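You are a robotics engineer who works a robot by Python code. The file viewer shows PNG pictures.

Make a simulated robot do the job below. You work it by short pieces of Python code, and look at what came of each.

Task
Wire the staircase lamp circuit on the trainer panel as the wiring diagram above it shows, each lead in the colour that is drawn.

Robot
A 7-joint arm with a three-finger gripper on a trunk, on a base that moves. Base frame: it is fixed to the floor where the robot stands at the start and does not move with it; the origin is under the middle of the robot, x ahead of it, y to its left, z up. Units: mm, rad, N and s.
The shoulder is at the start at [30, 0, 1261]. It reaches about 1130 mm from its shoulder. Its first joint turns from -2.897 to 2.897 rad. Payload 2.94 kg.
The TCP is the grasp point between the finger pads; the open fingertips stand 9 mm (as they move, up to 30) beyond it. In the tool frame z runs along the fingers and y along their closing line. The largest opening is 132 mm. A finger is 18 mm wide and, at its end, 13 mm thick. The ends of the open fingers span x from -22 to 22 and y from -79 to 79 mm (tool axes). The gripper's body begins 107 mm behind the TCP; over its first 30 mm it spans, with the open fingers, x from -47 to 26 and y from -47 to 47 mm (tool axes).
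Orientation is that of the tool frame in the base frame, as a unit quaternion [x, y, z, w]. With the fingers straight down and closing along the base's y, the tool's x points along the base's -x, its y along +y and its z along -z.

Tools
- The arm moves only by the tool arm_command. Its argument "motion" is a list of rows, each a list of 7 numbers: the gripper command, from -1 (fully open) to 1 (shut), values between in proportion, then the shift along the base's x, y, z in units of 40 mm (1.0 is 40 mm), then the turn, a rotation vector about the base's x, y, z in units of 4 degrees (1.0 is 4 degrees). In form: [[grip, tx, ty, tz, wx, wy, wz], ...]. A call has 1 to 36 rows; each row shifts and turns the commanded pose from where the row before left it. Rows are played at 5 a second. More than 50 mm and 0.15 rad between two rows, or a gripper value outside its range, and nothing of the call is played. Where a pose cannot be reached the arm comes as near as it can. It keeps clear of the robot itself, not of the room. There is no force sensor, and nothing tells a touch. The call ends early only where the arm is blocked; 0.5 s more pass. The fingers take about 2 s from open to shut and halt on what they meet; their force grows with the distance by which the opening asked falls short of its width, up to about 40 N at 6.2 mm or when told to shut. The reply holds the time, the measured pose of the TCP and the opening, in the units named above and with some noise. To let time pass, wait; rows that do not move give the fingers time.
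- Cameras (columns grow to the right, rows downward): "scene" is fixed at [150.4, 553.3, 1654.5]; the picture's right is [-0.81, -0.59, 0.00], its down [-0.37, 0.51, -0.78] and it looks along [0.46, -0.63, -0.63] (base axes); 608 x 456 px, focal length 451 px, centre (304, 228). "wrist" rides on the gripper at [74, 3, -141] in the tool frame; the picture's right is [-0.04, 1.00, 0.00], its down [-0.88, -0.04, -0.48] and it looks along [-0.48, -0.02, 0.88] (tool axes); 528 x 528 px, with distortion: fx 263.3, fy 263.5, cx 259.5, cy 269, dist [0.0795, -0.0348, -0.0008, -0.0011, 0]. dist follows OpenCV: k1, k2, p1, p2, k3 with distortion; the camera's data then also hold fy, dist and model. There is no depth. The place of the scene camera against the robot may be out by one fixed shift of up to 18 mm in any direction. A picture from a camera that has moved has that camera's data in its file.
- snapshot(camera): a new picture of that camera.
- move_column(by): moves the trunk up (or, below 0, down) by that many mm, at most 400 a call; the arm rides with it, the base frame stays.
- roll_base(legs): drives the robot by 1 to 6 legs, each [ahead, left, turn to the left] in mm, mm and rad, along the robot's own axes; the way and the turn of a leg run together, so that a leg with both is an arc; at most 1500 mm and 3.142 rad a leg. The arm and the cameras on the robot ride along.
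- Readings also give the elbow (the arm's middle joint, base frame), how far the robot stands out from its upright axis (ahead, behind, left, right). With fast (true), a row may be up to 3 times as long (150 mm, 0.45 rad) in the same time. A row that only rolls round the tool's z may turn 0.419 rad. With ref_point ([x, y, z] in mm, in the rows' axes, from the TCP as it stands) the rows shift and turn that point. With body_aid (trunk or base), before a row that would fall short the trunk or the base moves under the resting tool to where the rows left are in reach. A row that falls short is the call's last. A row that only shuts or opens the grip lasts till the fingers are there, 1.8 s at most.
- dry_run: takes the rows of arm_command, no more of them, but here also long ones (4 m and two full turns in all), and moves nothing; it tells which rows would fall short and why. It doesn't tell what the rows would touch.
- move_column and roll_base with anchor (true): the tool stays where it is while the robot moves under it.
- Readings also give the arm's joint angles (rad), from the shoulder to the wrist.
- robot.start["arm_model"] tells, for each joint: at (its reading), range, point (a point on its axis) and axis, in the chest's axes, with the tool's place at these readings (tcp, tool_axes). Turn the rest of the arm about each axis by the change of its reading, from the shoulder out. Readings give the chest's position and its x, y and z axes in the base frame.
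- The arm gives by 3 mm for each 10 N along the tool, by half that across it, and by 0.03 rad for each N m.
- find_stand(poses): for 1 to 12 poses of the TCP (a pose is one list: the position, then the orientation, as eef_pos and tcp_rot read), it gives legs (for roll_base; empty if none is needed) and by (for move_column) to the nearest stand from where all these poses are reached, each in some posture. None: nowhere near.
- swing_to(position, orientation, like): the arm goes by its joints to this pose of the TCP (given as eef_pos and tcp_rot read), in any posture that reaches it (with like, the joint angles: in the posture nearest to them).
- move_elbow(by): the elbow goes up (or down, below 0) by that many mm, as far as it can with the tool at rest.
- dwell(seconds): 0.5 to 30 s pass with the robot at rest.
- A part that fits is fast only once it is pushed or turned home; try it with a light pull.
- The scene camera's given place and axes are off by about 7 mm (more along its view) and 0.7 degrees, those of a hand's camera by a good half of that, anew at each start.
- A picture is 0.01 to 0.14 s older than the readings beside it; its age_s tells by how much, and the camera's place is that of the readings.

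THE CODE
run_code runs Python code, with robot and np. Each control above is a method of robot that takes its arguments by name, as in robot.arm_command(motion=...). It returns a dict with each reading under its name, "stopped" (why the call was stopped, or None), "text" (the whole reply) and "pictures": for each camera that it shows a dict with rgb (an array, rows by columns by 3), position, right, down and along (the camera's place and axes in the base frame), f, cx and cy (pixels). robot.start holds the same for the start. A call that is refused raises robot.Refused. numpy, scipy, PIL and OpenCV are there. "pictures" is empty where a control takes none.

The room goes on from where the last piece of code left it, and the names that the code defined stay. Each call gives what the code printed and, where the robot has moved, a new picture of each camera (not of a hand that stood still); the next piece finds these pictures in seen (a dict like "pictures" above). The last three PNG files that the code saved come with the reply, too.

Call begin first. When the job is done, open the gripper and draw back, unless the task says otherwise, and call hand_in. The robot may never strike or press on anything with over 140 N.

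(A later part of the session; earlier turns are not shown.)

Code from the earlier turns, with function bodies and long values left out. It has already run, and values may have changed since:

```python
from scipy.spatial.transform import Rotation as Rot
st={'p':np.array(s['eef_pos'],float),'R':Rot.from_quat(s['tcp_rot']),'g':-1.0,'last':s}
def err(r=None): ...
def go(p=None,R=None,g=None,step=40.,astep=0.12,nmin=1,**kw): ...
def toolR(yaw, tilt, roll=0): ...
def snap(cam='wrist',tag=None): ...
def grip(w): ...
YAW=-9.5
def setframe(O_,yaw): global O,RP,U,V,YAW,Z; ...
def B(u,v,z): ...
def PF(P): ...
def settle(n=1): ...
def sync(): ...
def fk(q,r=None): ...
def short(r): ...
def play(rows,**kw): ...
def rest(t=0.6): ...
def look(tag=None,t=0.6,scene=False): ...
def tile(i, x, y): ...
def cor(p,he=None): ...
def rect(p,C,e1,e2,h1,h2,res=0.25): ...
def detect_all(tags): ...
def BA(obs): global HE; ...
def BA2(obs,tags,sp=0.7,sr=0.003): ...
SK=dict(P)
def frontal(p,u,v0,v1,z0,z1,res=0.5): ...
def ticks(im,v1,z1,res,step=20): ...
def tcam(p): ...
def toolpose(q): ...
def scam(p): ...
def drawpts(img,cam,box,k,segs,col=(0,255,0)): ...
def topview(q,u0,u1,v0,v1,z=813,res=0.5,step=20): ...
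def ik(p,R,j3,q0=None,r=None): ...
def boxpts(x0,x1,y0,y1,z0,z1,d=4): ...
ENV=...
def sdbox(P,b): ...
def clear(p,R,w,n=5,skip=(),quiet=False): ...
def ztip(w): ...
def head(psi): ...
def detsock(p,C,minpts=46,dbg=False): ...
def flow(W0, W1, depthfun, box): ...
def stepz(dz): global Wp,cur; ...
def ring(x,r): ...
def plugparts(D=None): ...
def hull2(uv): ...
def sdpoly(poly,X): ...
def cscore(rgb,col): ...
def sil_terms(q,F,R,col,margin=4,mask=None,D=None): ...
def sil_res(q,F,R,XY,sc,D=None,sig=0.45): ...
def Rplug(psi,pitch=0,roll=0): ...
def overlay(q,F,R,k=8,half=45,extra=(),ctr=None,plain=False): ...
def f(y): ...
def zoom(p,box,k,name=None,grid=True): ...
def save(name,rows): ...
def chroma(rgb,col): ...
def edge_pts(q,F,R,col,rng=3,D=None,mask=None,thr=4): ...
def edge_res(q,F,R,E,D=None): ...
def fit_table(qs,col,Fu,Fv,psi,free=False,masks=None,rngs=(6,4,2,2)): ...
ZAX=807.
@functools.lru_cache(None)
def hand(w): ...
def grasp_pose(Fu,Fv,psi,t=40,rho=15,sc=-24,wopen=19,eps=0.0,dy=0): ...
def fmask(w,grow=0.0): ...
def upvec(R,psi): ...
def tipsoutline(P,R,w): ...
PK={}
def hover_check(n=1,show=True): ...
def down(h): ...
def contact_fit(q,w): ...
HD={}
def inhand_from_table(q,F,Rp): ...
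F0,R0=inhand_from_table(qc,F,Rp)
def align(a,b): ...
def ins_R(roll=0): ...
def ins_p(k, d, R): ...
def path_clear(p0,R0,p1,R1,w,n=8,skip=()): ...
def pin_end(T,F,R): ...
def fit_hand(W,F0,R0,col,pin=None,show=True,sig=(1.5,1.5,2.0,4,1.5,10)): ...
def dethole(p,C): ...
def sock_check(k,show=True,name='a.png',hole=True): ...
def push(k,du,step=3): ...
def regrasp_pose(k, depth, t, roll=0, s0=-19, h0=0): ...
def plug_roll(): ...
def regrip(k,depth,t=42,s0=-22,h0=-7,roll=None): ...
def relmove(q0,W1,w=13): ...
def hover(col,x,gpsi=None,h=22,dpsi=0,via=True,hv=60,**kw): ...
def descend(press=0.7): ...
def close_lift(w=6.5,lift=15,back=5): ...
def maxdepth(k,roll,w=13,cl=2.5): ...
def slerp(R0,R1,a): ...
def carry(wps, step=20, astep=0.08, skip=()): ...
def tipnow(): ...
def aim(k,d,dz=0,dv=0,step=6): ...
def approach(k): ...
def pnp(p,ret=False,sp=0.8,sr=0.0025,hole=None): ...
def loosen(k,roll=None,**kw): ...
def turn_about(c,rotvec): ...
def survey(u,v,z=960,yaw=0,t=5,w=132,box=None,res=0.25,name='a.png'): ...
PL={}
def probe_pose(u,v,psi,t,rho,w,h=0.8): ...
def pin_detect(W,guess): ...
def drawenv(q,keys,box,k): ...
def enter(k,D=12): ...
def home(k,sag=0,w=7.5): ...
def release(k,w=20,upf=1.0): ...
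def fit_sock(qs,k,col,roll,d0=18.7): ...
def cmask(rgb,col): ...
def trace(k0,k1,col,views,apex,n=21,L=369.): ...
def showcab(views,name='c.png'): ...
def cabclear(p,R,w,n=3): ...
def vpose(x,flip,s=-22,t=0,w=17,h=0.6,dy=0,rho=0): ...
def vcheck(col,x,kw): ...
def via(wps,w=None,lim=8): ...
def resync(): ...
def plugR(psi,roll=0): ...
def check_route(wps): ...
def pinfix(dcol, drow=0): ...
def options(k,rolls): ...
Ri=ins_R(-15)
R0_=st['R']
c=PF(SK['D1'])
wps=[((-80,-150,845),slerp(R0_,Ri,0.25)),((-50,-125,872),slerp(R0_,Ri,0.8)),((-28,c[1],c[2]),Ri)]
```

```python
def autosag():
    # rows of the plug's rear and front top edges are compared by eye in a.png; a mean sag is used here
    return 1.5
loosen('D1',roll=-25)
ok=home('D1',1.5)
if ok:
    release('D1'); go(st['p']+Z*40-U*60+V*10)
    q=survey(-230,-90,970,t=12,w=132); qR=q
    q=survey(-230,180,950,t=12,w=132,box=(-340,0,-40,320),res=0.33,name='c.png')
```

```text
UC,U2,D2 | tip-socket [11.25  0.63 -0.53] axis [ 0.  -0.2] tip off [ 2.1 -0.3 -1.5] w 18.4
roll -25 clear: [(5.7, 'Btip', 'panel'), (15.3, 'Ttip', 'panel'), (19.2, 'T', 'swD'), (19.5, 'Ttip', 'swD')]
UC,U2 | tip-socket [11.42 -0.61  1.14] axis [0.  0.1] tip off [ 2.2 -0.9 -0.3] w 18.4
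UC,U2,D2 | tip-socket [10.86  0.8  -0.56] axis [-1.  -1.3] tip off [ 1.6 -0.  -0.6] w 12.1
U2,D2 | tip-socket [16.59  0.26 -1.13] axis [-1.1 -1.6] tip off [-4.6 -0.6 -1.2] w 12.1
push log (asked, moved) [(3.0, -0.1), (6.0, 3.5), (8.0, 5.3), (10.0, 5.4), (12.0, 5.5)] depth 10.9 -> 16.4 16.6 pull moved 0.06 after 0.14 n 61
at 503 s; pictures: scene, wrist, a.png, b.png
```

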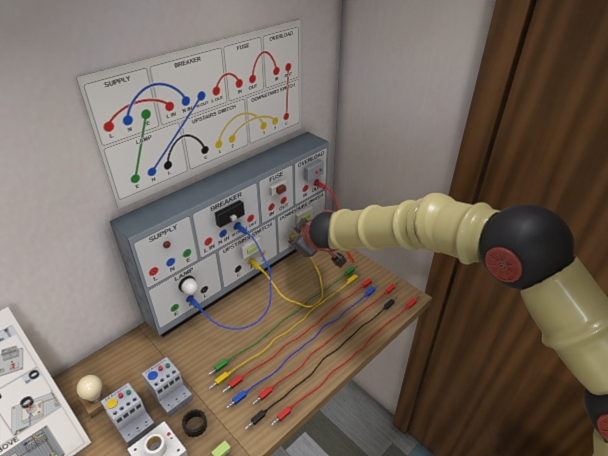

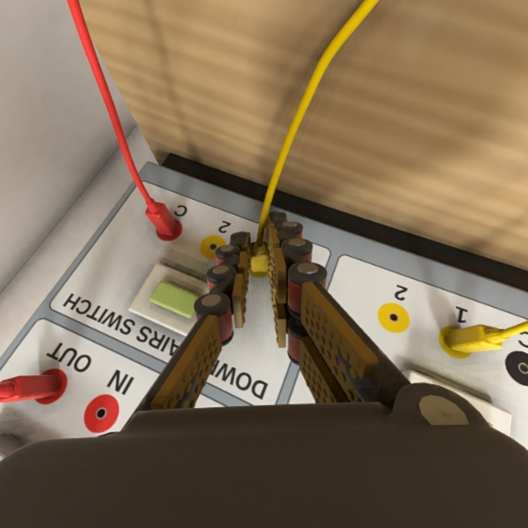

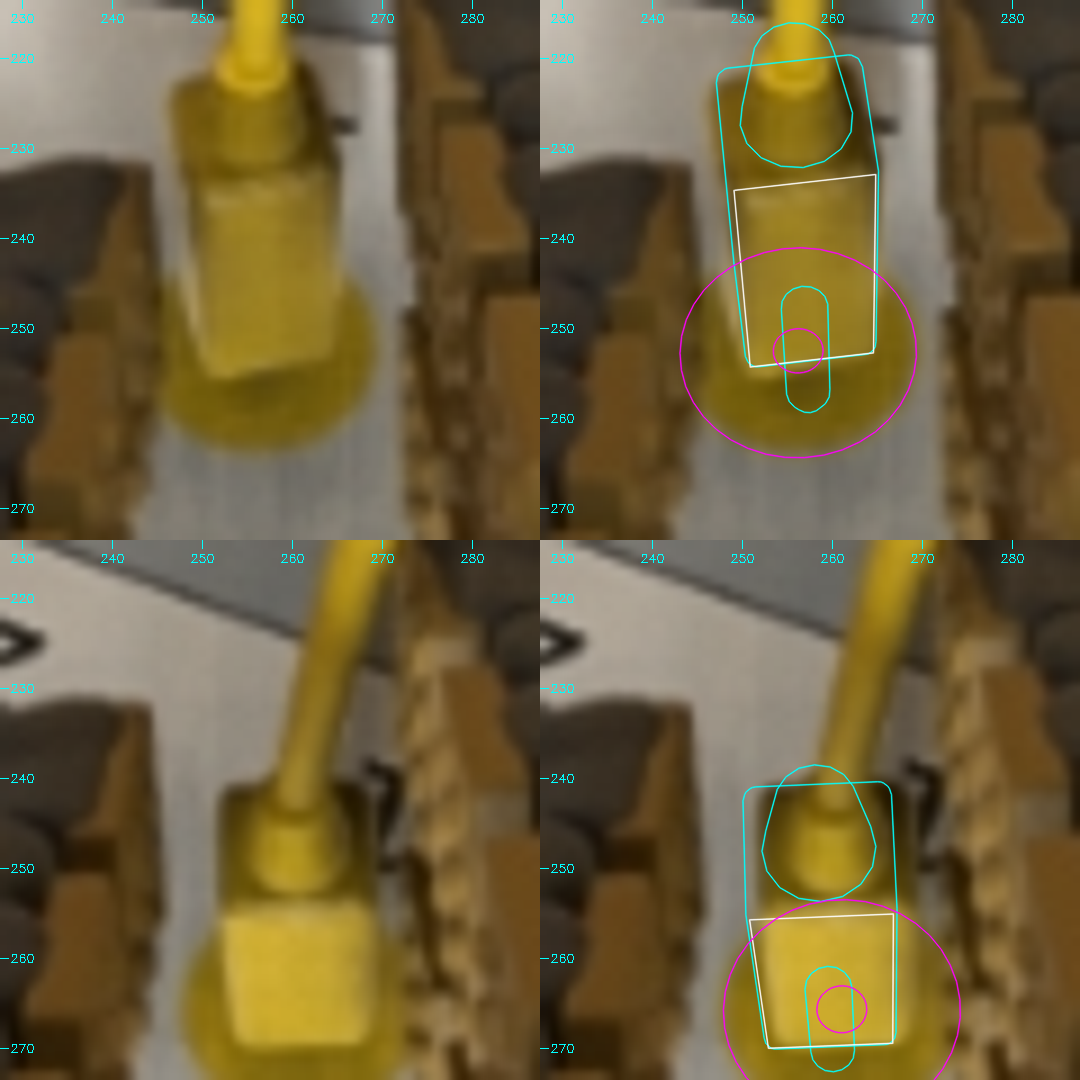

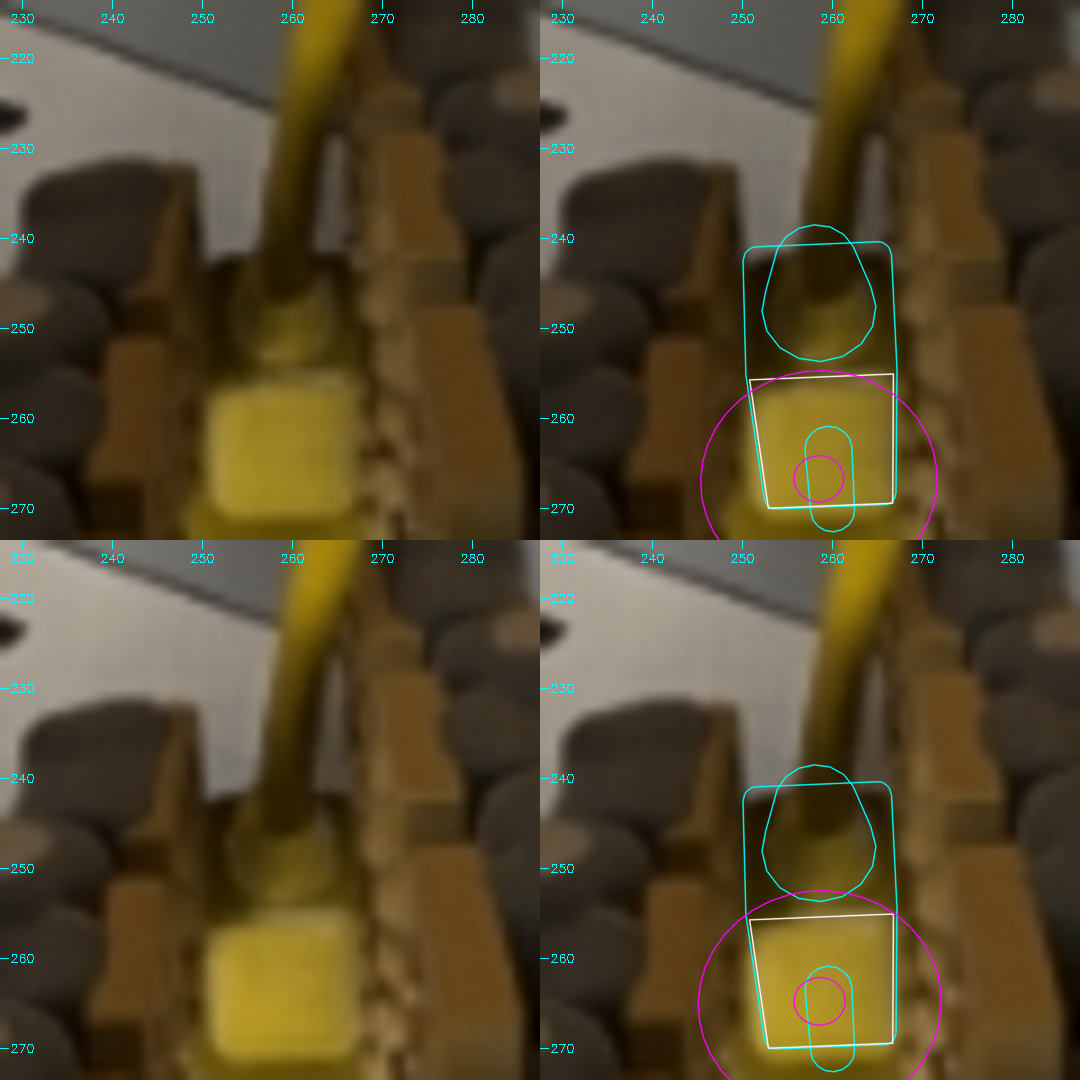

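```python
release('D1'); go(st['p']+Z*40-U*60+V*10)
qR=survey(-230,-90,970,t=12,w=132)
q=survey(-230,180,950,t=12,w=132,box=(-340,0,-40,320),res=0.33,name='a.png')
vs=[qR,q,scam(q['S']),scam(qR['S'])]
trace('U1','D1','yellow',vs,(-190,-60,830)); trace('LN','BNO','blue',vs,(-158,110,870)); showcab(vs[:3])
```

```text
retreat [12.6, 19.6, 26.6, 26.6, 39.9, 57.5]
['UC', 'U2', 'D2']
['LE', 'LL', 'UC']
U1 D1 [[-38, 12, 876], [-76, 12, 868], [-112, 13, 854], [-144, 2, 835], [-168, -20, 817], [-176, -51, 804], [-160, -84, 803], [-132, -107, 813], [-101, -122, 832], [-70, -127, 855], [-38, -130, 876]]
LN BNO [[-38, 192, 876], [-75, 191, 871], [-110, 181, 864], [-138, 156, 861], [-156, 125, 869], [-162, 97, 890], [-152, 75, 918], [-132, 57, 945], [-104, 47, 970], [-73, 41, 992], [-38, 40, 1006]]
at 513 s; pictures: scene, wrist, a.png, c.png
```

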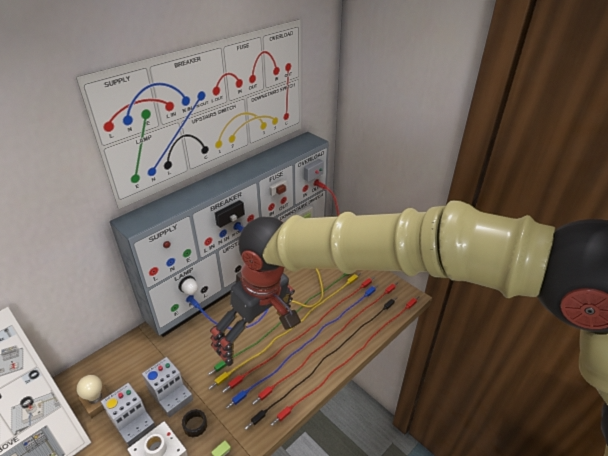

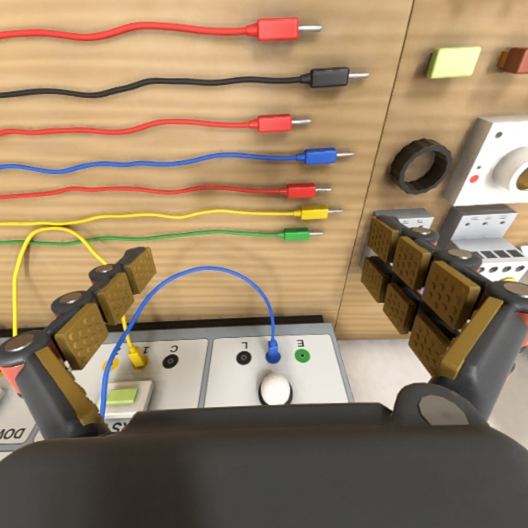

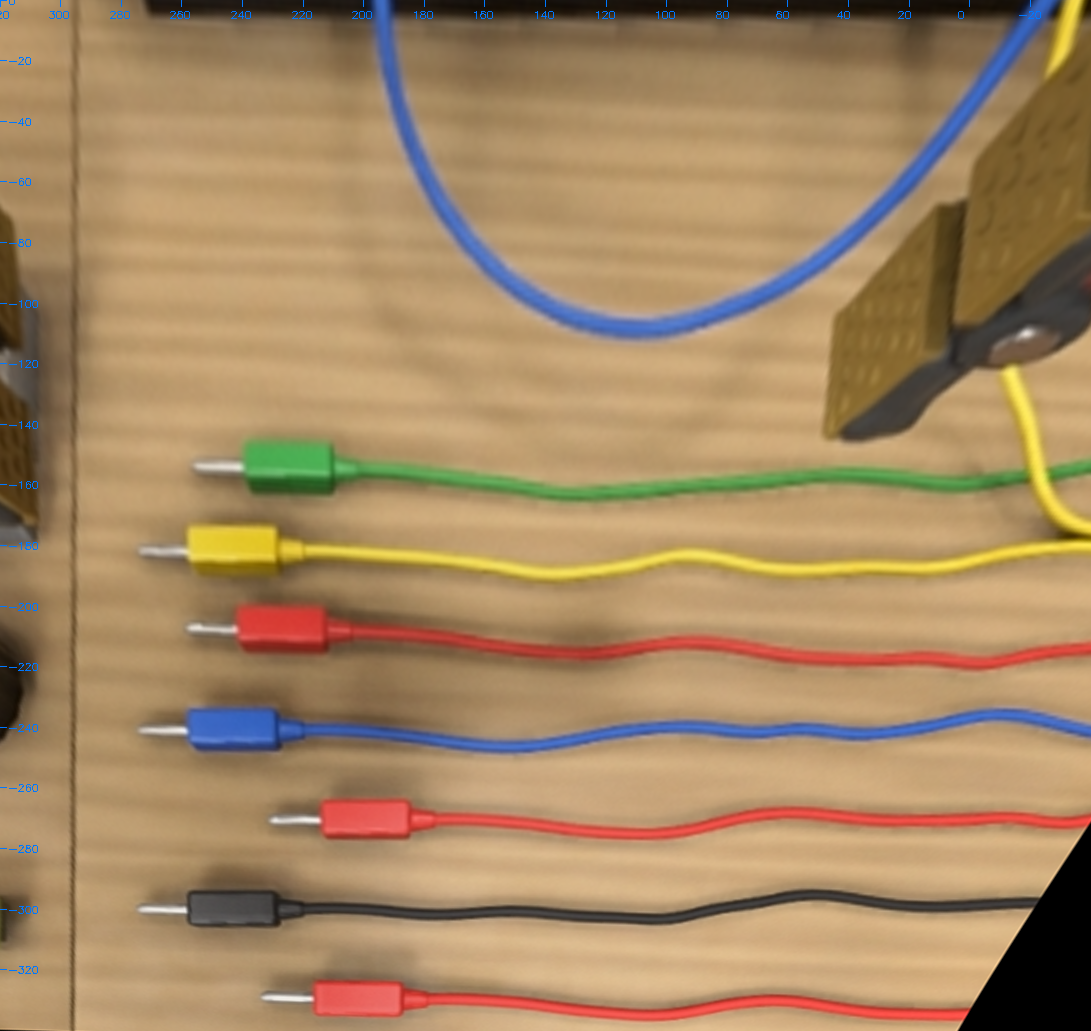

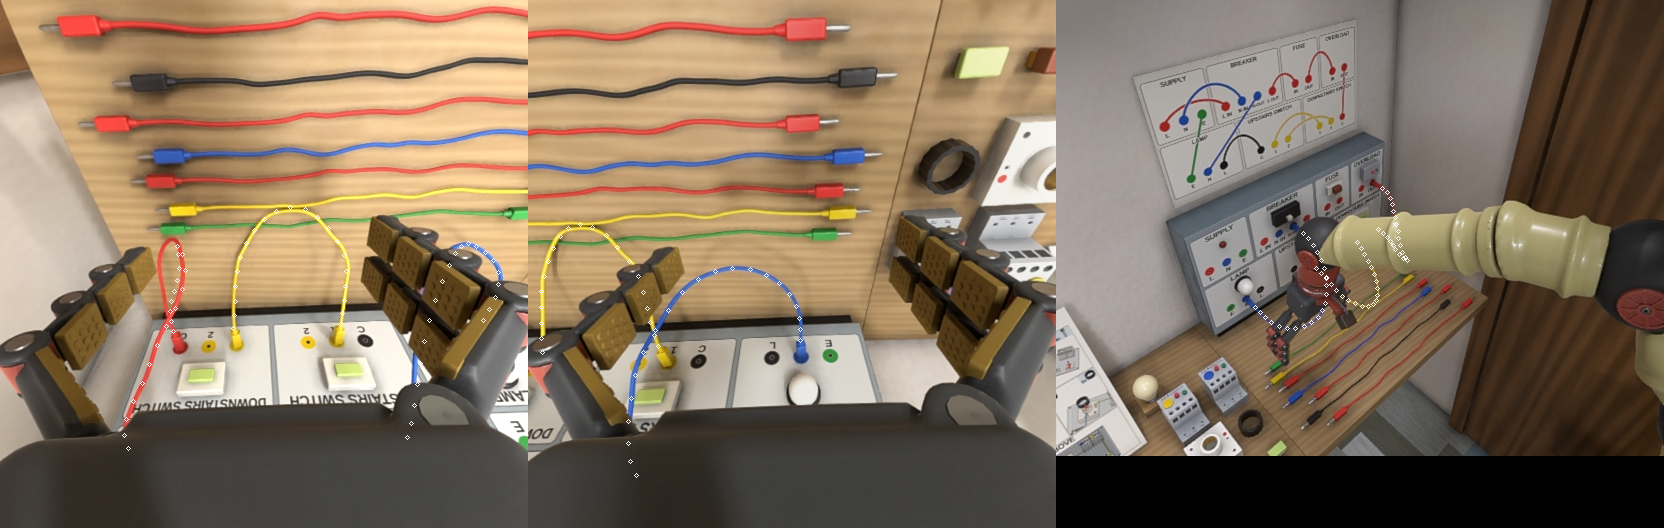

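```python
for nm,col,i0 in(('g4L','green',(-151.6,239.6,90)),('y5L','yellow',(-180,257.5,90)),('r6L','red',(-206.5,241.5,90)),('b7L','blue',(-240.5,257.5,90)),('r8L','red',(-270,213.5,90)),('k9L','black',(-299.5,257.5,90)),('r10L','red',(-329,216,90))):
    x,F,Rp,e=fit_table([q],col,*i0,masks=[fmask(131)]); print(nm,x,e); PL[nm]=x
for nm,col,i0 in(('g4R','green',(-155,-211,-90)),('y5R','yellow',(-180,-193,-90)),('r6R','red',(-215,-209,-90)),('b7R','blue',(-240,-193,-90)),('r8R','red',(-270,-237,-90)),('k9R','black',(-299.5,-193,-90)),('r10R','red',(-335,-234,-90))):
    x,F,Rp,e=fit_table([qR],col,*i0,masks=[fmask(131)]); print(nm,x,e); PL[nm]=x
resync()
def vhover(col,x,kw,h=22):
    p,R=vpose(x,**kw); clear(p,R,kw['w'],3,skip=('table',)); print(cabclear(p,R,kw['w']))
    via([(tuple(PF(p+Z*110)),R)],kw['w']); r=go(p+Z*h,step=25); print(r['joint angles']); vcheck(col,x,kw)
kw=dict(flip='-',s=-5,t=6,w=17,dy=0.8)
vhover('yellow',PL['y5L'],kw)
go(PK['pg']-PK['off']+Z*12,step=8); vcheck('yellow',PK['fit'],kw)
```

```text
g4L [-151.333  239.549   88.796] (47, 0.18)
y5L [-179.446  257.857   90.225] (52, 0.23)
r6L [-205.574  241.849   88.803] (52, 0.04)
b7L [-239.362  258.128   90.146] (60, 0.11)
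r8L [-269.407  214.416   90.223] (61, 0.11)
k9L [-299.484  258.438   90.139] (71, 0.4)
r10L [-329.185  216.856   88.661] (78, 0.69)
g4R [-154.203 -211.389  -88.77 ] (46, 0.2)
y5R [-179.755 -193.142  -89.476] (48, 0.28)
r6R [-214.862 -209.215  -91.428] (54, 0.17)
b7R [-239.791 -193.402  -89.663] (55, 0.1)
r8R [-269.878 -237.458  -89.997] (63, 0.16)
k9R [-299.886 -193.402  -89.493] (66, 0.21)
r10R [-337.088 -234.84   -90.256] (80, 0.49)
resync [ 2.826  1.619 -1.03 ]
clear: [(24.2, 'A', 'contactor'), (30.7, 'Atip', 'contactor'), (35.5, 'A', 'ringpart')]
[(69, 'B', 'LN-BNO'), (78, 'Btip', 'LN-BNO'), (91, 'A', 'LN-BNO')]
via [48.4]
[-0.211, 0.654, 0.148, 1.166, -0.103, 1.213, 1.981]
['LL'] [-179.455  256.732   90.436] (71, 0.5) to go [ -0.246   0.884 -21.272]
[] [-176.757  256.539   90.191] (71, 0.42) to go [  0.272  -0.013 -10.723]
at 521 s; pictures: scene, wrist, a.png
```

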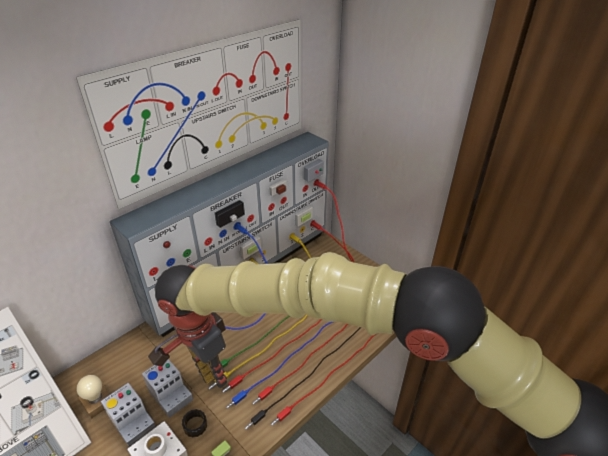

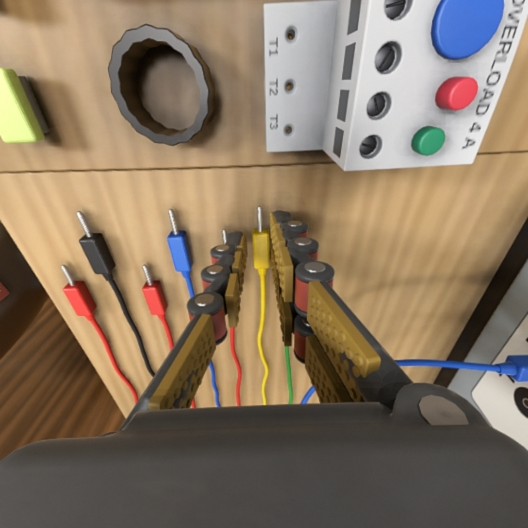

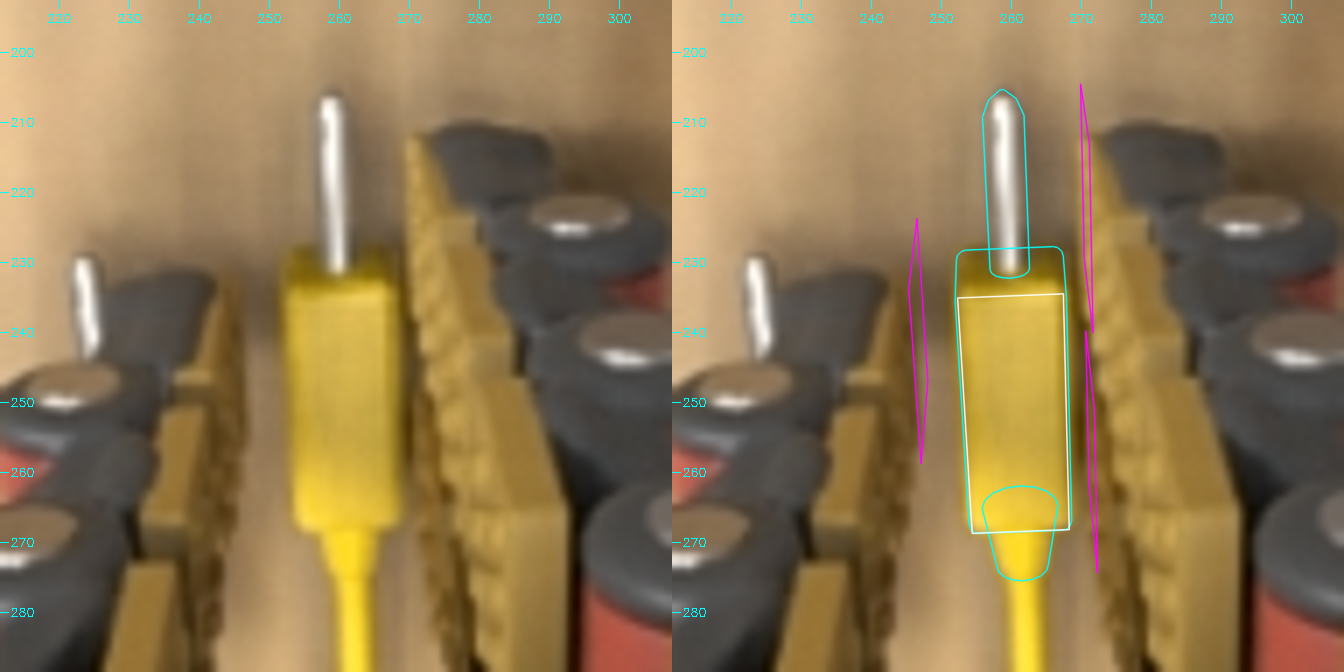

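```python
import inspect
print(kw, PK.keys())
print(PF(PK['pg']), PK['off'], PF(st['p']))
```

```text
{'flip': '-', 's': -5, 't': 6, 'w': 17, 'dy': 0.8} dict_keys(['col', 'x', 'gpsi', 'kw', 'dpsi', 'q', 'fit', 'F', 'Rp', 'pg', 'Rg', 'psi', 'off', 'Roff', 'c', 'F0', 'R0', 'Wb'])
[-177.55   254.379  830.64 ] [ 2.27  -2.591 -2.005] [-180.483  256.58   843.368]
at 521 s; pictures: none, as the robot has not moved
```

```python
go(PK['pg']-PK['off'],step=5)
r=vcheck('yellow',(-179.4,257.9,90),kw)
print(r)
```

```text
[] [-177.134  255.598   90.098] (75, 0.46) to go [-0.434 -0.593 -1.981]
None
at 523 s; pictures: scene, wrist, a.png
```

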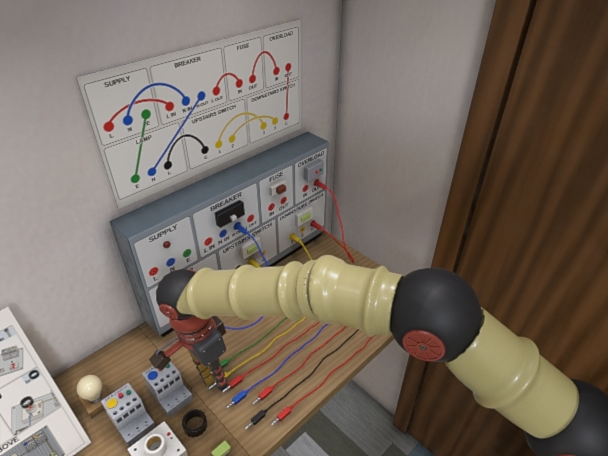

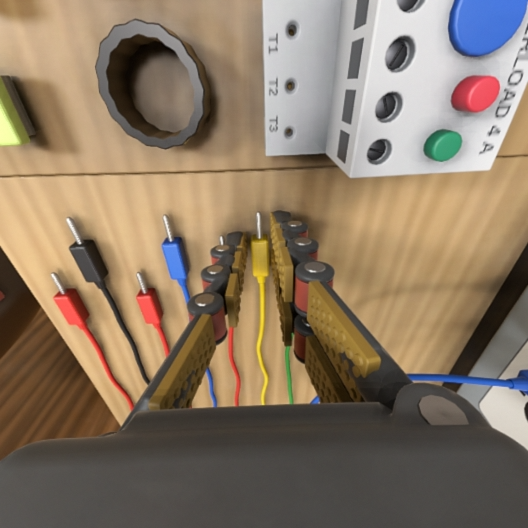

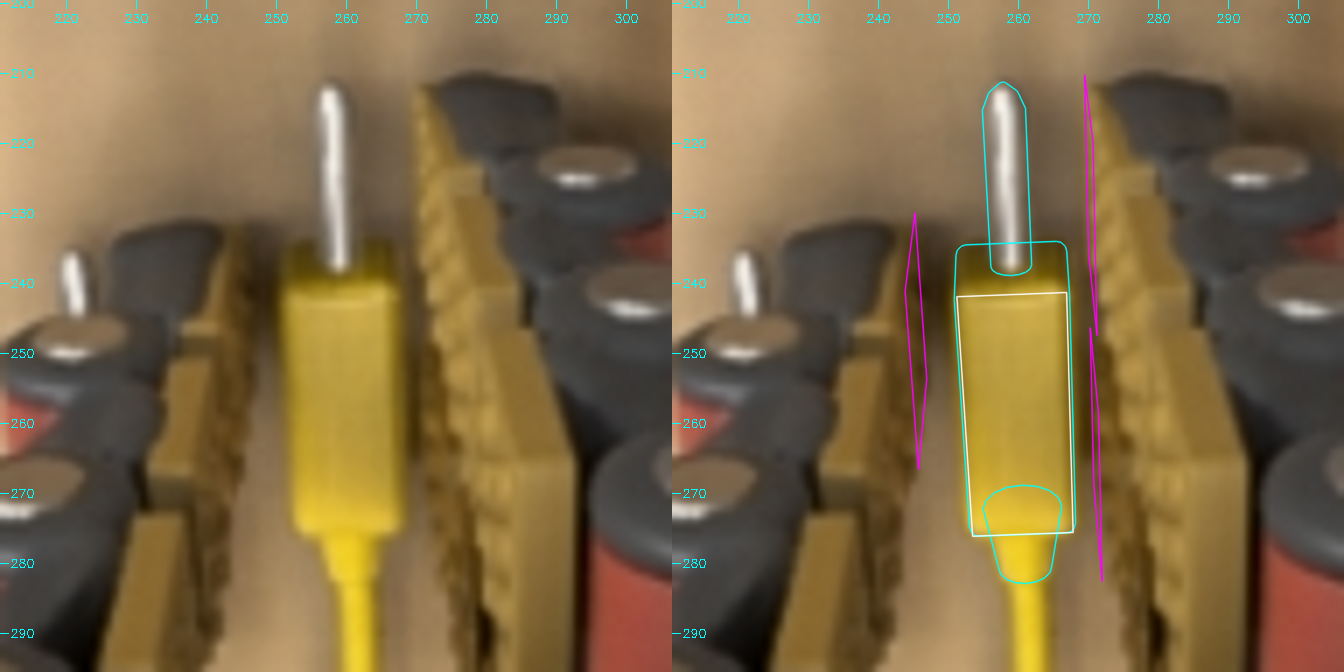

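```python
p0,R0=toolpose(look()) if False else (None,None)
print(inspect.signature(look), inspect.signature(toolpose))
print(st.keys())
print(PF(st['p']), PF(PK['pg']), PK['off'])
go(st['p']+np.array([0,0,-1.2]),step=5)
r=vcheck('yellow',(-179.4,257.9,90),kw)
```

```text
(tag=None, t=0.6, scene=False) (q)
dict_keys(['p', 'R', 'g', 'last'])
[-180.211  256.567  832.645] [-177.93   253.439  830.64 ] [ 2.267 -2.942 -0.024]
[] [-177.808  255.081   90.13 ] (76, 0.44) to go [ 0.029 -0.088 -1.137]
at 524 s; pictures: scene, wrist, a.png
```

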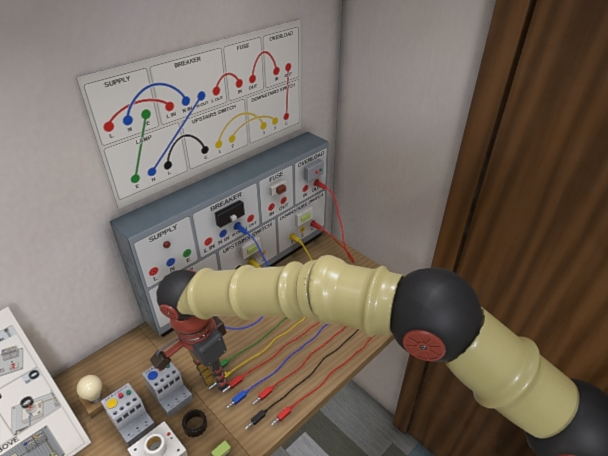

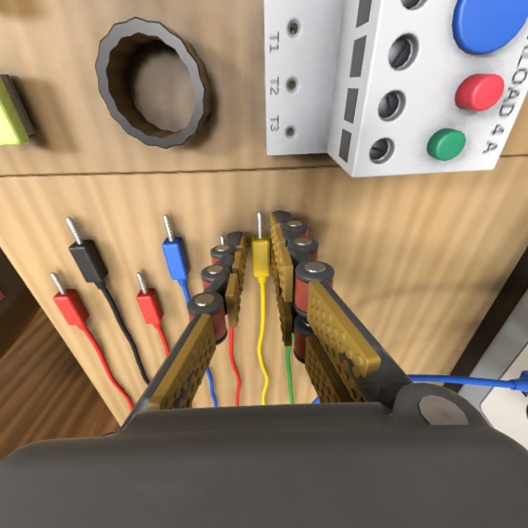

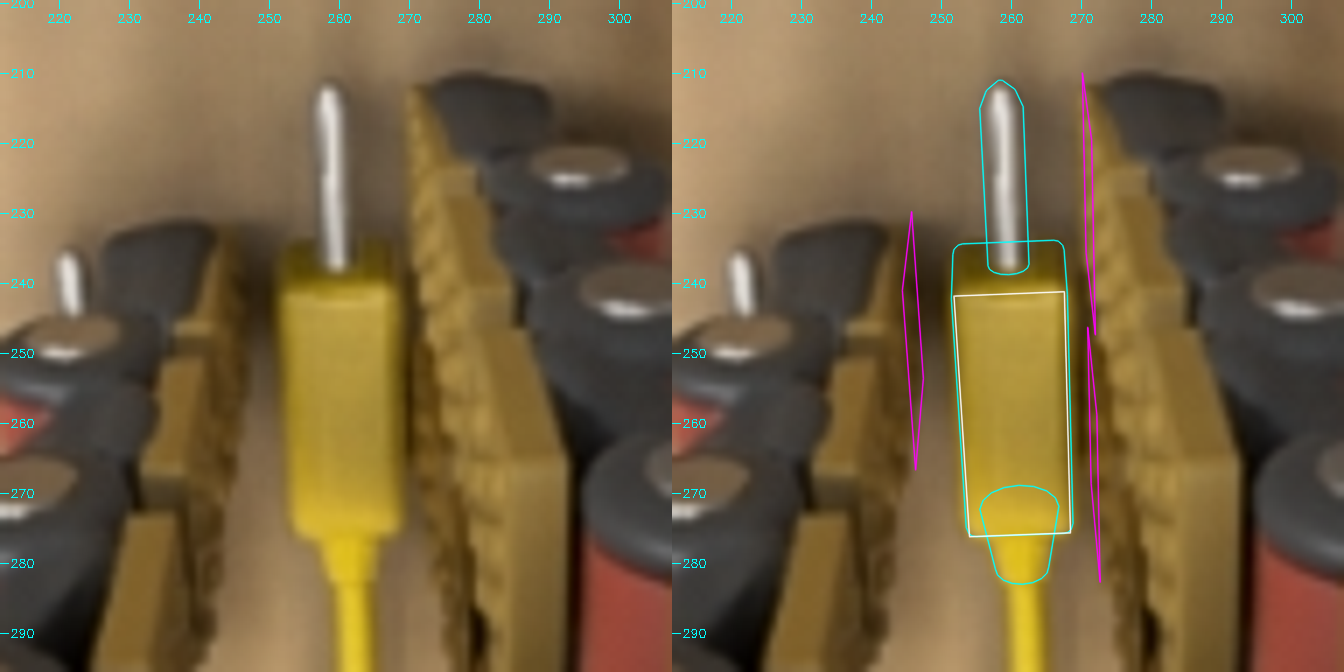

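```python
go(st['p']+np.array([0,0,0.7]),step=5)
r=grip(8)
print(r['opening'] if isinstance(r,dict) and 'opening' in r else (r.keys() if isinstance(r,dict) else r))
p_g=st['p'].copy(); R_g=st['R'].copy()
go(st['p']+np.array([0,0,2.5]),step=5)
from scipy.spatial.transform import Rotation as Rot
F0=B(-179.4,257.9,807)
def moved_pose(Fu,Fv,dpsi,dz=0):
    Rz=Rot.from_euler('z',dpsi,degrees=True).as_matrix()
    F1=B(Fu,Fv,807+dz)
    return F1+Rz@(p_g-F0), Rz@R_g
for (a,b,c) in [(-175,277,-12),(-175,277,-20),(-174,275,-15)]:
    p1,R1=moved_pose(a,b,c,2.5)
    print(a,b,c); clear(p1,R1,20)
```

```text
dict_keys(['stopped', 'text', 'clock', 'eef_pos', 'tcp_rot', 'grip_width', 'joint angles', 'elbow', "joints allow a turn about the tool's z of", 'trunk travel left (down, up)', 'robot x, y, heading', 'stands out', 'chest position', 'chest axes', 'pictures'])
Traceback (most recent call last):
  File "code96", line 4, in <module>
    p_g=st['p'].copy(); R_g=st['R'].copy()
                            ^^^^^^^^^^^^
AttributeError: 'scipy.spatial.transform._rotation.Rotation' object has no attribute 'copy'
at 525 s; pictures: scene, wrist
```

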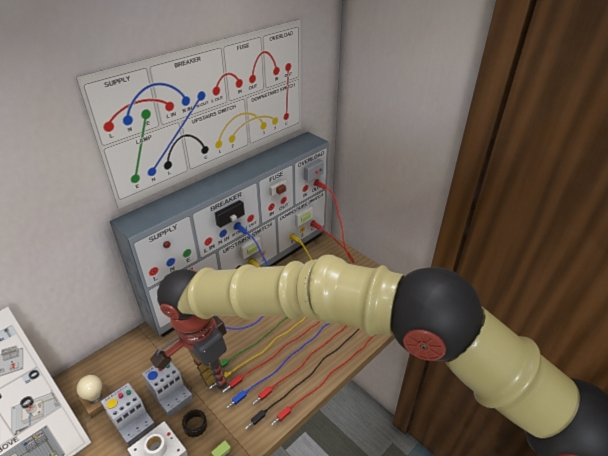

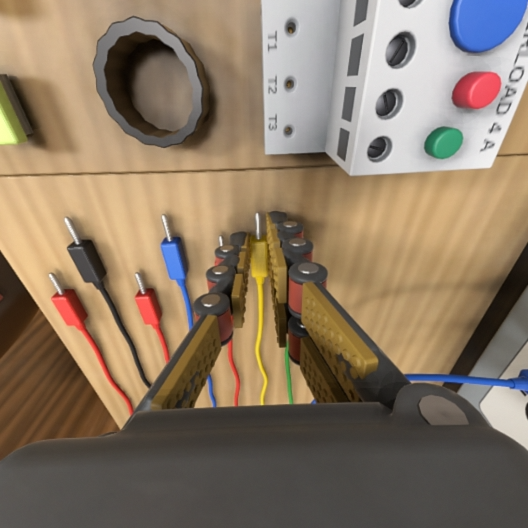

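```python
print(r['grip_width'])
from scipy.spatial.transform import Rotation as Rot
p_g=st['p'].copy(); R_g=st['R']
go(st['p']+np.array([0,0,2.5]),step=5)
F0=B(-179.4,257.9,807)
def moved_pose(Fu,Fv,dpsi,dz=0):
    Rz=Rot.from_euler('z',dpsi,degrees=True)
    F1=B(Fu,Fv,807+dz)
    return F1+Rz.apply(p_g-F0), Rz*R_g
for (a,b,c) in [(-175,277,-12),(-175,277,-20),(-174,275,-15)]:
    p1,R1=moved_pose(a,b,c,2.5)
    print(a,b,c, clear(p1,R1,20))
print(ENV if len(str(ENV))<3000 else list(ENV)[:40])
```

```text
12.0
clear: [(4.3, 'Atip', 'table'), (5.6, 'Ttip', 'table'), (7.0, 'Btip', 'table'), (8.3, 'A', 'contactor'), (13.1, 'Atip', 'contactor')]
-175 277 -12 4.252795836203859
clear: [(4.3, 'Atip', 'table'), (5.6, 'Ttip', 'table'), (7.0, 'Btip', 'table'), (10.4, 'A', 'contactor'), (15.1, 'Atip', 'contactor')]
-175 277 -20 4.252795836203859
clear: [(4.3, 'Atip', 'table'), (5.6, 'Ttip', 'table'), (7.0, 'Btip', 'table'), (11.0, 'A', 'contactor'), (15.8, 'Atip', 'contactor')]
-174 275 -15 4.252795836203859
{'panel': (0, 100, -265, 284, 822, 1112), 'foot': (8, 100, -255, 275, 790, 822), 'wall': (-900, 100, -500, -325, 0, 2500), 'swU': (-12, 0, -17, 40, 907, 945), 'rkU': (-18, 0, -5, 28, 917, 935), 'swD': (-12, 0, -199, -142, 907, 945), 'rkD': (-18, 0, -187, -154, 917, 935), 'brk': (-16, 0, 24, 96, 1037, 1075), 'lever': (-28, 0, 53, 67, 1043, 1060), 'fuse': (-11, 0, -110, -60, 1043, 1069), 'cap': (-22, 0, -100, -71, 1047, 1065), 'ovl': (-19, 0, -230, -173, 1037, 1075), 'ovb': (-26, 0, -218, -190, 1050, 1062), 'led': (-12, 0, 207, 223, 1048, 1064), 'contactor': (-178, -86, 308, 460, 790, 876), 'ringpart': (-262, -185, 313, 460, 790, 850), 'loosebulb': (-80, -10, 415, 490, 790, 890)}
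at 526 s; pictures: scene, wrist
```

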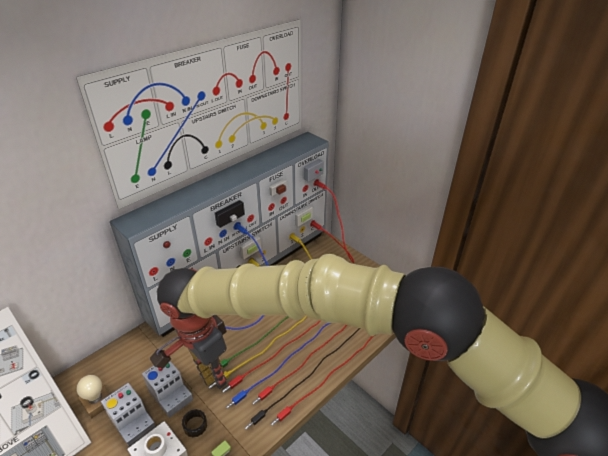

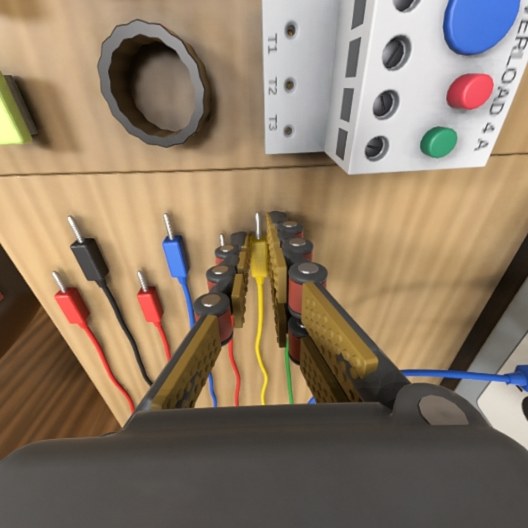

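```python
p1,R1=moved_pose(-179.4,272,0,2.5); go(p1,R1,step=6)
p1,R1=moved_pose(-175,277,-16,2.5); go(p1,R1,step=4,astep=0.06)
p1,R1=moved_pose(-175,277,-16,0.2); go(p1,R1,step=3)
grip(21)
q=look()
go(st['p']+np.array([0,0,25]),step=8)
q=look(scene=True)
x,F,Rp,e=fit_table([q],'yellow',-175,277,80,masks=[fmask(21)])
print(x,e)
```

```text
[-177.147  278.818   78.788] (68, 0.37)
at 532 s; pictures: scene, wrist
```

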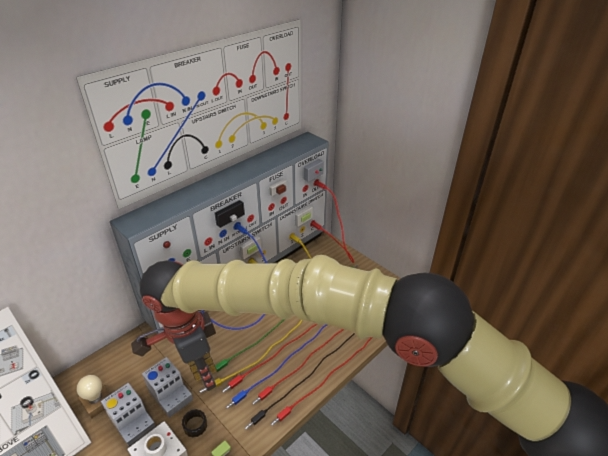

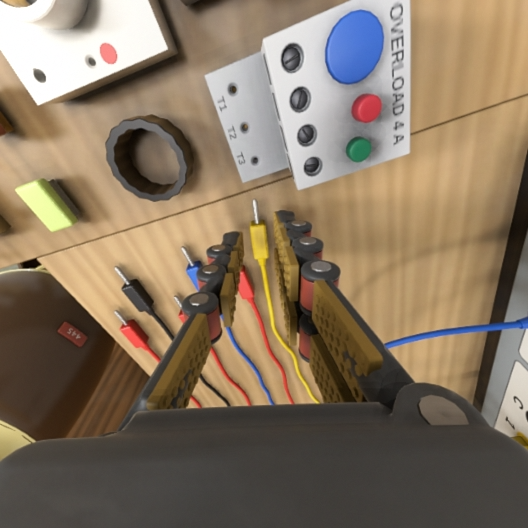

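```python
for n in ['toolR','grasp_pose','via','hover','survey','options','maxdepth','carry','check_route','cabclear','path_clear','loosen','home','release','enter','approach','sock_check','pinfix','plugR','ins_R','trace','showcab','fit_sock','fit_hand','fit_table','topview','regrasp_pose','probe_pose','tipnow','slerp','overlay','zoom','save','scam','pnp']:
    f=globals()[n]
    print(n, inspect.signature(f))
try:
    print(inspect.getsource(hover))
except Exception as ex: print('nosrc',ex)
print(PF(st['p']), st['last']['joint angles'], st['last']["joints allow a turn about the tool's z of"])
```

```text
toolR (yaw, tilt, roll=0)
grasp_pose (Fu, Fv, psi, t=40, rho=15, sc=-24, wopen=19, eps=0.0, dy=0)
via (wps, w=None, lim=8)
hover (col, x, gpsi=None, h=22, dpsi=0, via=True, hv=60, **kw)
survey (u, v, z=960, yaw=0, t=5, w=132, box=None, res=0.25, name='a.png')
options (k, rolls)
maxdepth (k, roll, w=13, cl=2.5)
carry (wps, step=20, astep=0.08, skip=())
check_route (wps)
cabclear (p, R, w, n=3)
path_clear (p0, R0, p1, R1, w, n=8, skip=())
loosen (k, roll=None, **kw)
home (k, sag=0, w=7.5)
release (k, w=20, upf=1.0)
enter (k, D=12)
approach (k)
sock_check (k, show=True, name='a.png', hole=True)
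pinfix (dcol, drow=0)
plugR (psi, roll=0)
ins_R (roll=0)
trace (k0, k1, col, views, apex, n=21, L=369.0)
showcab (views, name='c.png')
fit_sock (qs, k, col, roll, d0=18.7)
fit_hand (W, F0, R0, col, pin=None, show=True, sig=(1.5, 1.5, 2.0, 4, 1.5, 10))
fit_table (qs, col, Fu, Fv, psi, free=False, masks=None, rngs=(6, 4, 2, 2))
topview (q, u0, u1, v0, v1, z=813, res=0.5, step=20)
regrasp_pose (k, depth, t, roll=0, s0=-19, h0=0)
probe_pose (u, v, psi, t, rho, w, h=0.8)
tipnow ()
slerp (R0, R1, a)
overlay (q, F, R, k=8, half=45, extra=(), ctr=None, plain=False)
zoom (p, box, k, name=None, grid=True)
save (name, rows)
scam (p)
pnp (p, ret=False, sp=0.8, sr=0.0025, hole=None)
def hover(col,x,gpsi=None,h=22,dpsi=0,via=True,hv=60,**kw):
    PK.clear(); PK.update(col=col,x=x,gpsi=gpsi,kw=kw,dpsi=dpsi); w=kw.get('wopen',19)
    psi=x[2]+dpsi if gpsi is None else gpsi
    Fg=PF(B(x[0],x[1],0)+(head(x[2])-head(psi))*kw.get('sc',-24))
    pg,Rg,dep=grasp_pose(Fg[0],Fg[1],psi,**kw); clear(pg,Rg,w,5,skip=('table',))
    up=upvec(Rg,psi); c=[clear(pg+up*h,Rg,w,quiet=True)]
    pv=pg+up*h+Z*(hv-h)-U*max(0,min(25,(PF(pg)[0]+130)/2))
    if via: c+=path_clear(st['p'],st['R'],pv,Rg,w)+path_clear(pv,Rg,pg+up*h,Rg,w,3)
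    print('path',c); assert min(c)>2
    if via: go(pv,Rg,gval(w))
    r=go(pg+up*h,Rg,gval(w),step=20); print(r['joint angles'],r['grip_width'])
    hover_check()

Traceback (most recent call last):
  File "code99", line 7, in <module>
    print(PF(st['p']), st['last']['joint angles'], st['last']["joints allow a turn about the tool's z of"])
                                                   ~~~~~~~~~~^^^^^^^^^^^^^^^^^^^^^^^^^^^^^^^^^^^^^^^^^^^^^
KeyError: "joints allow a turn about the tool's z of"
at 532 s; pictures: none, as the robot has not moved
```

```python
print(PF(st['p']), st['last'].keys())
```

```text
[-176.147  275.942  857.345] dict_keys(['stopped', 'text', 'clock', 'eef_pos', 'tcp_rot', 'grip_width', 'joint angles', 'elbow', 'trunk travel left (down, up)', 'robot x, y, heading', 'stands out', 'chest position', 'chest axes', 'pictures'])
at 532 s; pictures: none, as the robot has not moved
```

```python
via([((-185,265,960),toolR(YAW-106,6)),((-200,230,985),toolR(YAW-50,10)),((-200,215,975),toolR(YAW+0,12))],132 if False else 21)
q=survey(-205,200,945,yaw=0,t=12,w=132,box=(-280,-100,130,330),res=0.25)
x,F,Rp,e=fit_table([q],'yellow',-178,279,79,masks=[fmask(131)]); print(x,e)
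xg,F,Rp,e=fit_table([q],'green',*PL['g4L'],masks=[fmask(131)]); print(xg,e)
xr,F,Rp,e=fit_table([q],'red',*PL['r6L'],masks=[fmask(131)]); print(xr,e)
for rho in (6,10):
    pg,Rg,dep=grasp_pose(*x,t=38,rho=rho); clear(pg,Rg,19,5,skip=('table',)); print(cabclear(pg,Rg,19),dep)
```

```text
via [11.7, 60.8, 93.8]
['LE', 'LL', 'UC']
[-176.556  276.931   78.705] (52, 0.12)
[-151.62   239.329   89.327] (49, 0.17)
[-205.877  241.644   88.949] (56, 0.07)
clear: [(29.1, 'Btip', 'contactor'), (31.0, 'Btip', 'ringpart'), (42.1, 'Ttip', 'contactor'), (42.8, 'B', 'contactor'), (43.8, 'B', 'ringpart')]
[(27, 'cam', 'LN-BNO'), (34, 'palm', 'LN-BNO'), (36, 'T', 'LN-BNO')] 4.331901419372975
clear: [(29.1, 'Btip', 'contactor'), (31.3, 'Btip', 'ringpart'), (42.2, 'Ttip', 'contactor'), (42.5, 'B', 'contactor'), (44.4, 'B', 'ringpart')]
[(21, 'cam', 'LN-BNO'), (30, 'T', 'LN-BNO'), (30, 'palm', 'LN-BNO')] 5.411332208487916
at 539 s; pictures: scene, wrist, a.png
```

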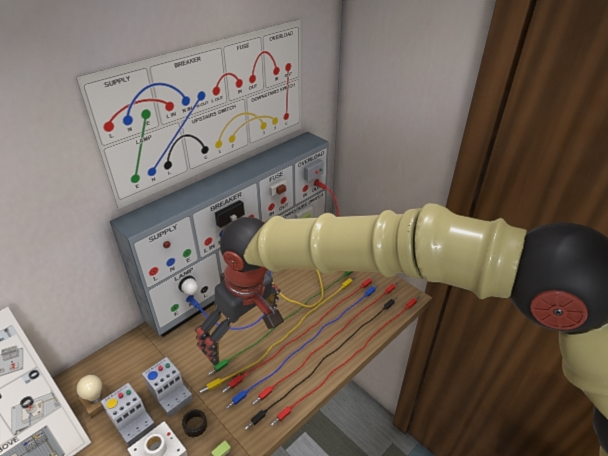

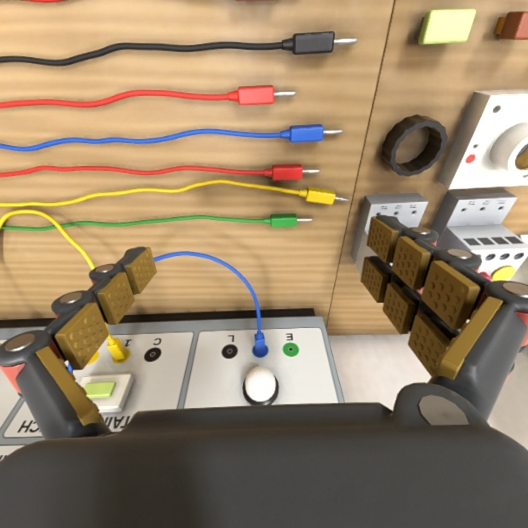

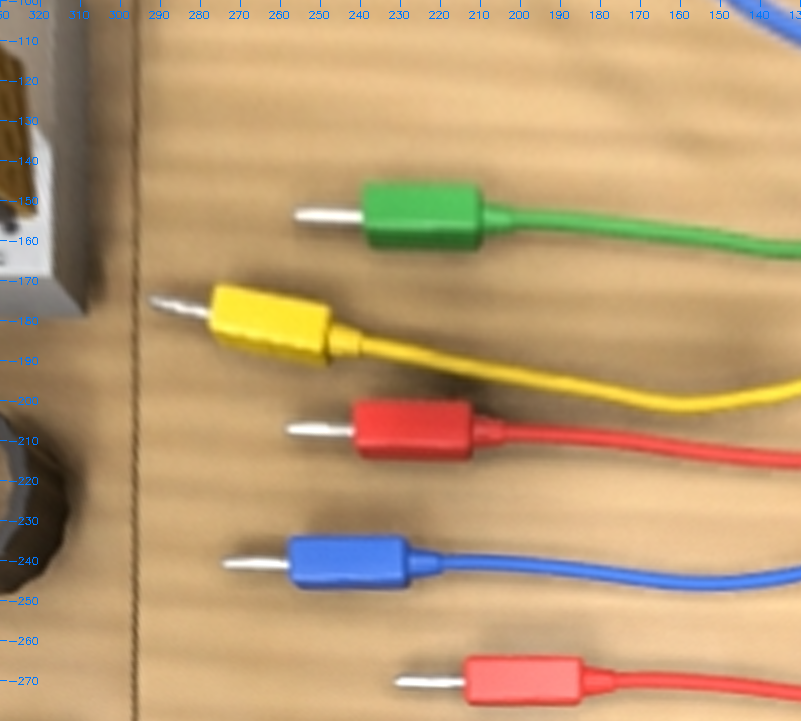

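```python
PL['y5L']=tuple(x); PL['g4L']=tuple(xg); PL['r6L']=tuple(xr)
def plugdist(P,pl):
    F=B(pl[0],pl[1],ZAX); d=head(pl[2]); l=head(pl[2]+90)
    Q=np.stack([(P-F)@d,(P-F)@l,P[:,2]-ZAX],1)
    body=sdbox(Q,(-29,0,-6,6,-6,6))
    pin=np.hypot(np.hypot(Q[:,1],Q[:,2]),Q[:,0]-np.clip(Q[:,0],0,18.7))-2
    boot=np.hypot(np.hypot(Q[:,1],Q[:,2]),Q[:,0]-np.clip(Q[:,0],-37,-29))-3
    return np.minimum(np.minimum(body,pin),boot).min()
def nbclear(p,R,w,names):
    out=[]
    for nm,pts in hand(w).items():
        P=p+R.apply(pts)
        for n in names: out.append((round(float(plugdist(P,PL[n])),1),nm,n))
    return sorted(out)[:4]
for rho in (0,6,10,14):
  for dy in (0,-1.5):
    pg,Rg,dep=grasp_pose(*x,t=38,rho=rho,wopen=18,dy=dy); print(rho,dy,round(dep,1),nbclear(pg,Rg,18,['g4L','r6L']))
print({k:(len(v)) for k,v in hand(19).items()})
```

```text
0 0 3.1 [(-1.7, 'Atip', 'r6L'), (4.4, 'A', 'r6L'), (6.2, 'Ttip', 'g4L'), (11.5, 'Btip', 'r6L')]
0 -1.5 3.1 [(-1.7, 'Atip', 'r6L'), (4.4, 'A', 'r6L'), (4.8, 'Ttip', 'g4L'), (11.9, 'Btip', 'r6L')]
6 0 4.4 [(-1.7, 'Atip', 'r6L'), (4.2, 'Ttip', 'g4L'), (5.6, 'A', 'r6L'), (9.3, 'T', 'g4L')]
6 -1.5 4.4 [(-1.5, 'Atip', 'r6L'), (3.3, 'Ttip', 'g4L'), (5.6, 'A', 'r6L'), (9.3, 'T', 'g4L')]
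10 0 5.4 [(-1.5, 'Atip', 'r6L'), (2.9, 'Ttip', 'g4L'), (6.2, 'A', 'r6L'), (6.7, 'T', 'g4L')]
10 -1.5 5.4 [(-1.2, 'Atip', 'r6L'), (1.8, 'Ttip', 'g4L'), (6.2, 'A', 'r6L'), (6.7, 'T', 'g4L')]
14 0 6.4 [(-1.7, 'Atip', 'r6L'), (1.8, 'Ttip', 'g4L'), (4.2, 'T', 'g4L'), (6.8, 'A', 'r6L')]
14 -1.5 6.4 [(-0.6, 'Atip', 'r6L'), (0.6, 'Ttip', 'g4L'), (4.2, 'T', 'g4L'), (6.8, 'A', 'r6L')]
{'Atip': 890, 'A': 1270, 'Btip': 890, 'B': 1270, 'Ttip': 890, 'T': 1270, 'palm': 1200, 'box': 290, 'cam': 322, 'wrist': 704}
at 539 s; pictures: none, as the robot has not moved
```

```python
for rho in (6,10):
  for w in (16,18):
   for dy in (0,-1):
    for sc in (-24,-22):
        pg,Rg,dep=grasp_pose(*x,t=38,rho=rho,wopen=w,dy=dy,sc=sc); P=PF(pg+Rg.apply(hand(w)['Atip'])); m=P[:,2]<810
        print(rho,w,dy,sc,round(dep,1),'A u',P[m,0].min().round(1),'v',P[m,1].min().round(1),P[m,1].max().round(1),nbclear(pg,Rg,w,['g4L','r6L'])[:2])
```

```text
6 16 0 -24 4.5 A u -204.8 v 239.0 257.4 [(-1.6, 'Atip', 'r6L'), (4.9, 'Ttip', 'g4L')]
6 16 0 -22 4.5 A u -204.4 v 240.9 259.4 [(-0.5, 'Atip', 'r6L'), (5.6, 'A', 'r6L')]
6 16 -1 -24 4.5 A u -203.8 v 238.8 257.2 [(-1.5, 'Atip', 'r6L'), (4.2, 'Ttip', 'g4L')]
6 16 -1 -22 4.5 A u -203.4 v 240.7 259.2 [(-0.7, 'Atip', 'r6L'), (4.9, 'Ttip', 'g4L')]
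6 18 0 -24 4.4 A u -205.7 v 239.3 257.8 [(-1.7, 'Atip', 'r6L'), (4.2, 'Ttip', 'g4L')]
6 18 0 -22 4.4 A u -205.3 v 241.3 259.7 [(-1.4, 'Atip', 'r6L'), (4.8, 'Ttip', 'g4L')]
6 18 -1 -24 4.4 A u -204.7 v 239.1 257.6 [(-1.4, 'Atip', 'r6L'), (3.5, 'Ttip', 'g4L')]
6 18 -1 -22 4.4 A u -204.3 v 241.1 259.6 [(-0.4, 'Atip', 'r6L'), (3.9, 'Ttip', 'g4L')]
10 16 0 -24 5.4 A u -204.8 v 239.0 256.9 [(-1.2, 'Atip', 'r6L'), (3.7, 'Ttip', 'g4L')]
10 16 0 -22 5.4 A u -204.4 v 240.9 258.8 [(-0.5, 'Atip', 'r6L'), (4.5, 'Ttip', 'g4L')]
10 16 -1 -24 5.4 A u -203.8 v 238.8 256.7 [(-1.0, 'Atip', 'r6L'), (2.8, 'Ttip', 'g4L')]
10 16 -1 -22 5.4 A u -203.4 v 240.7 258.6 [(-0.1, 'Atip', 'r6L'), (3.8, 'Ttip', 'g4L')]
10 18 0 -24 5.4 A u -205.8 v 239.3 257.2 [(-1.5, 'Atip', 'r6L'), (2.9, 'Ttip', 'g4L')]
10 18 0 -22 5.4 A u -205.4 v 241.3 259.2 [(-1.3, 'Atip', 'r6L'), (3.8, 'Ttip', 'g4L')]
10 18 -1 -24 5.4 A u -204.8 v 239.1 257.0 [(-1.2, 'Atip', 'r6L'), (2.1, 'Ttip', 'g4L')]
10 18 -1 -22 5.4 A u -204.4 v 241.1 259.0 [(-0.4, 'Atip', 'r6L'), (3.1, 'Ttip', 'g4L')]
at 539 s; pictures: none, as the robot has not moved
```

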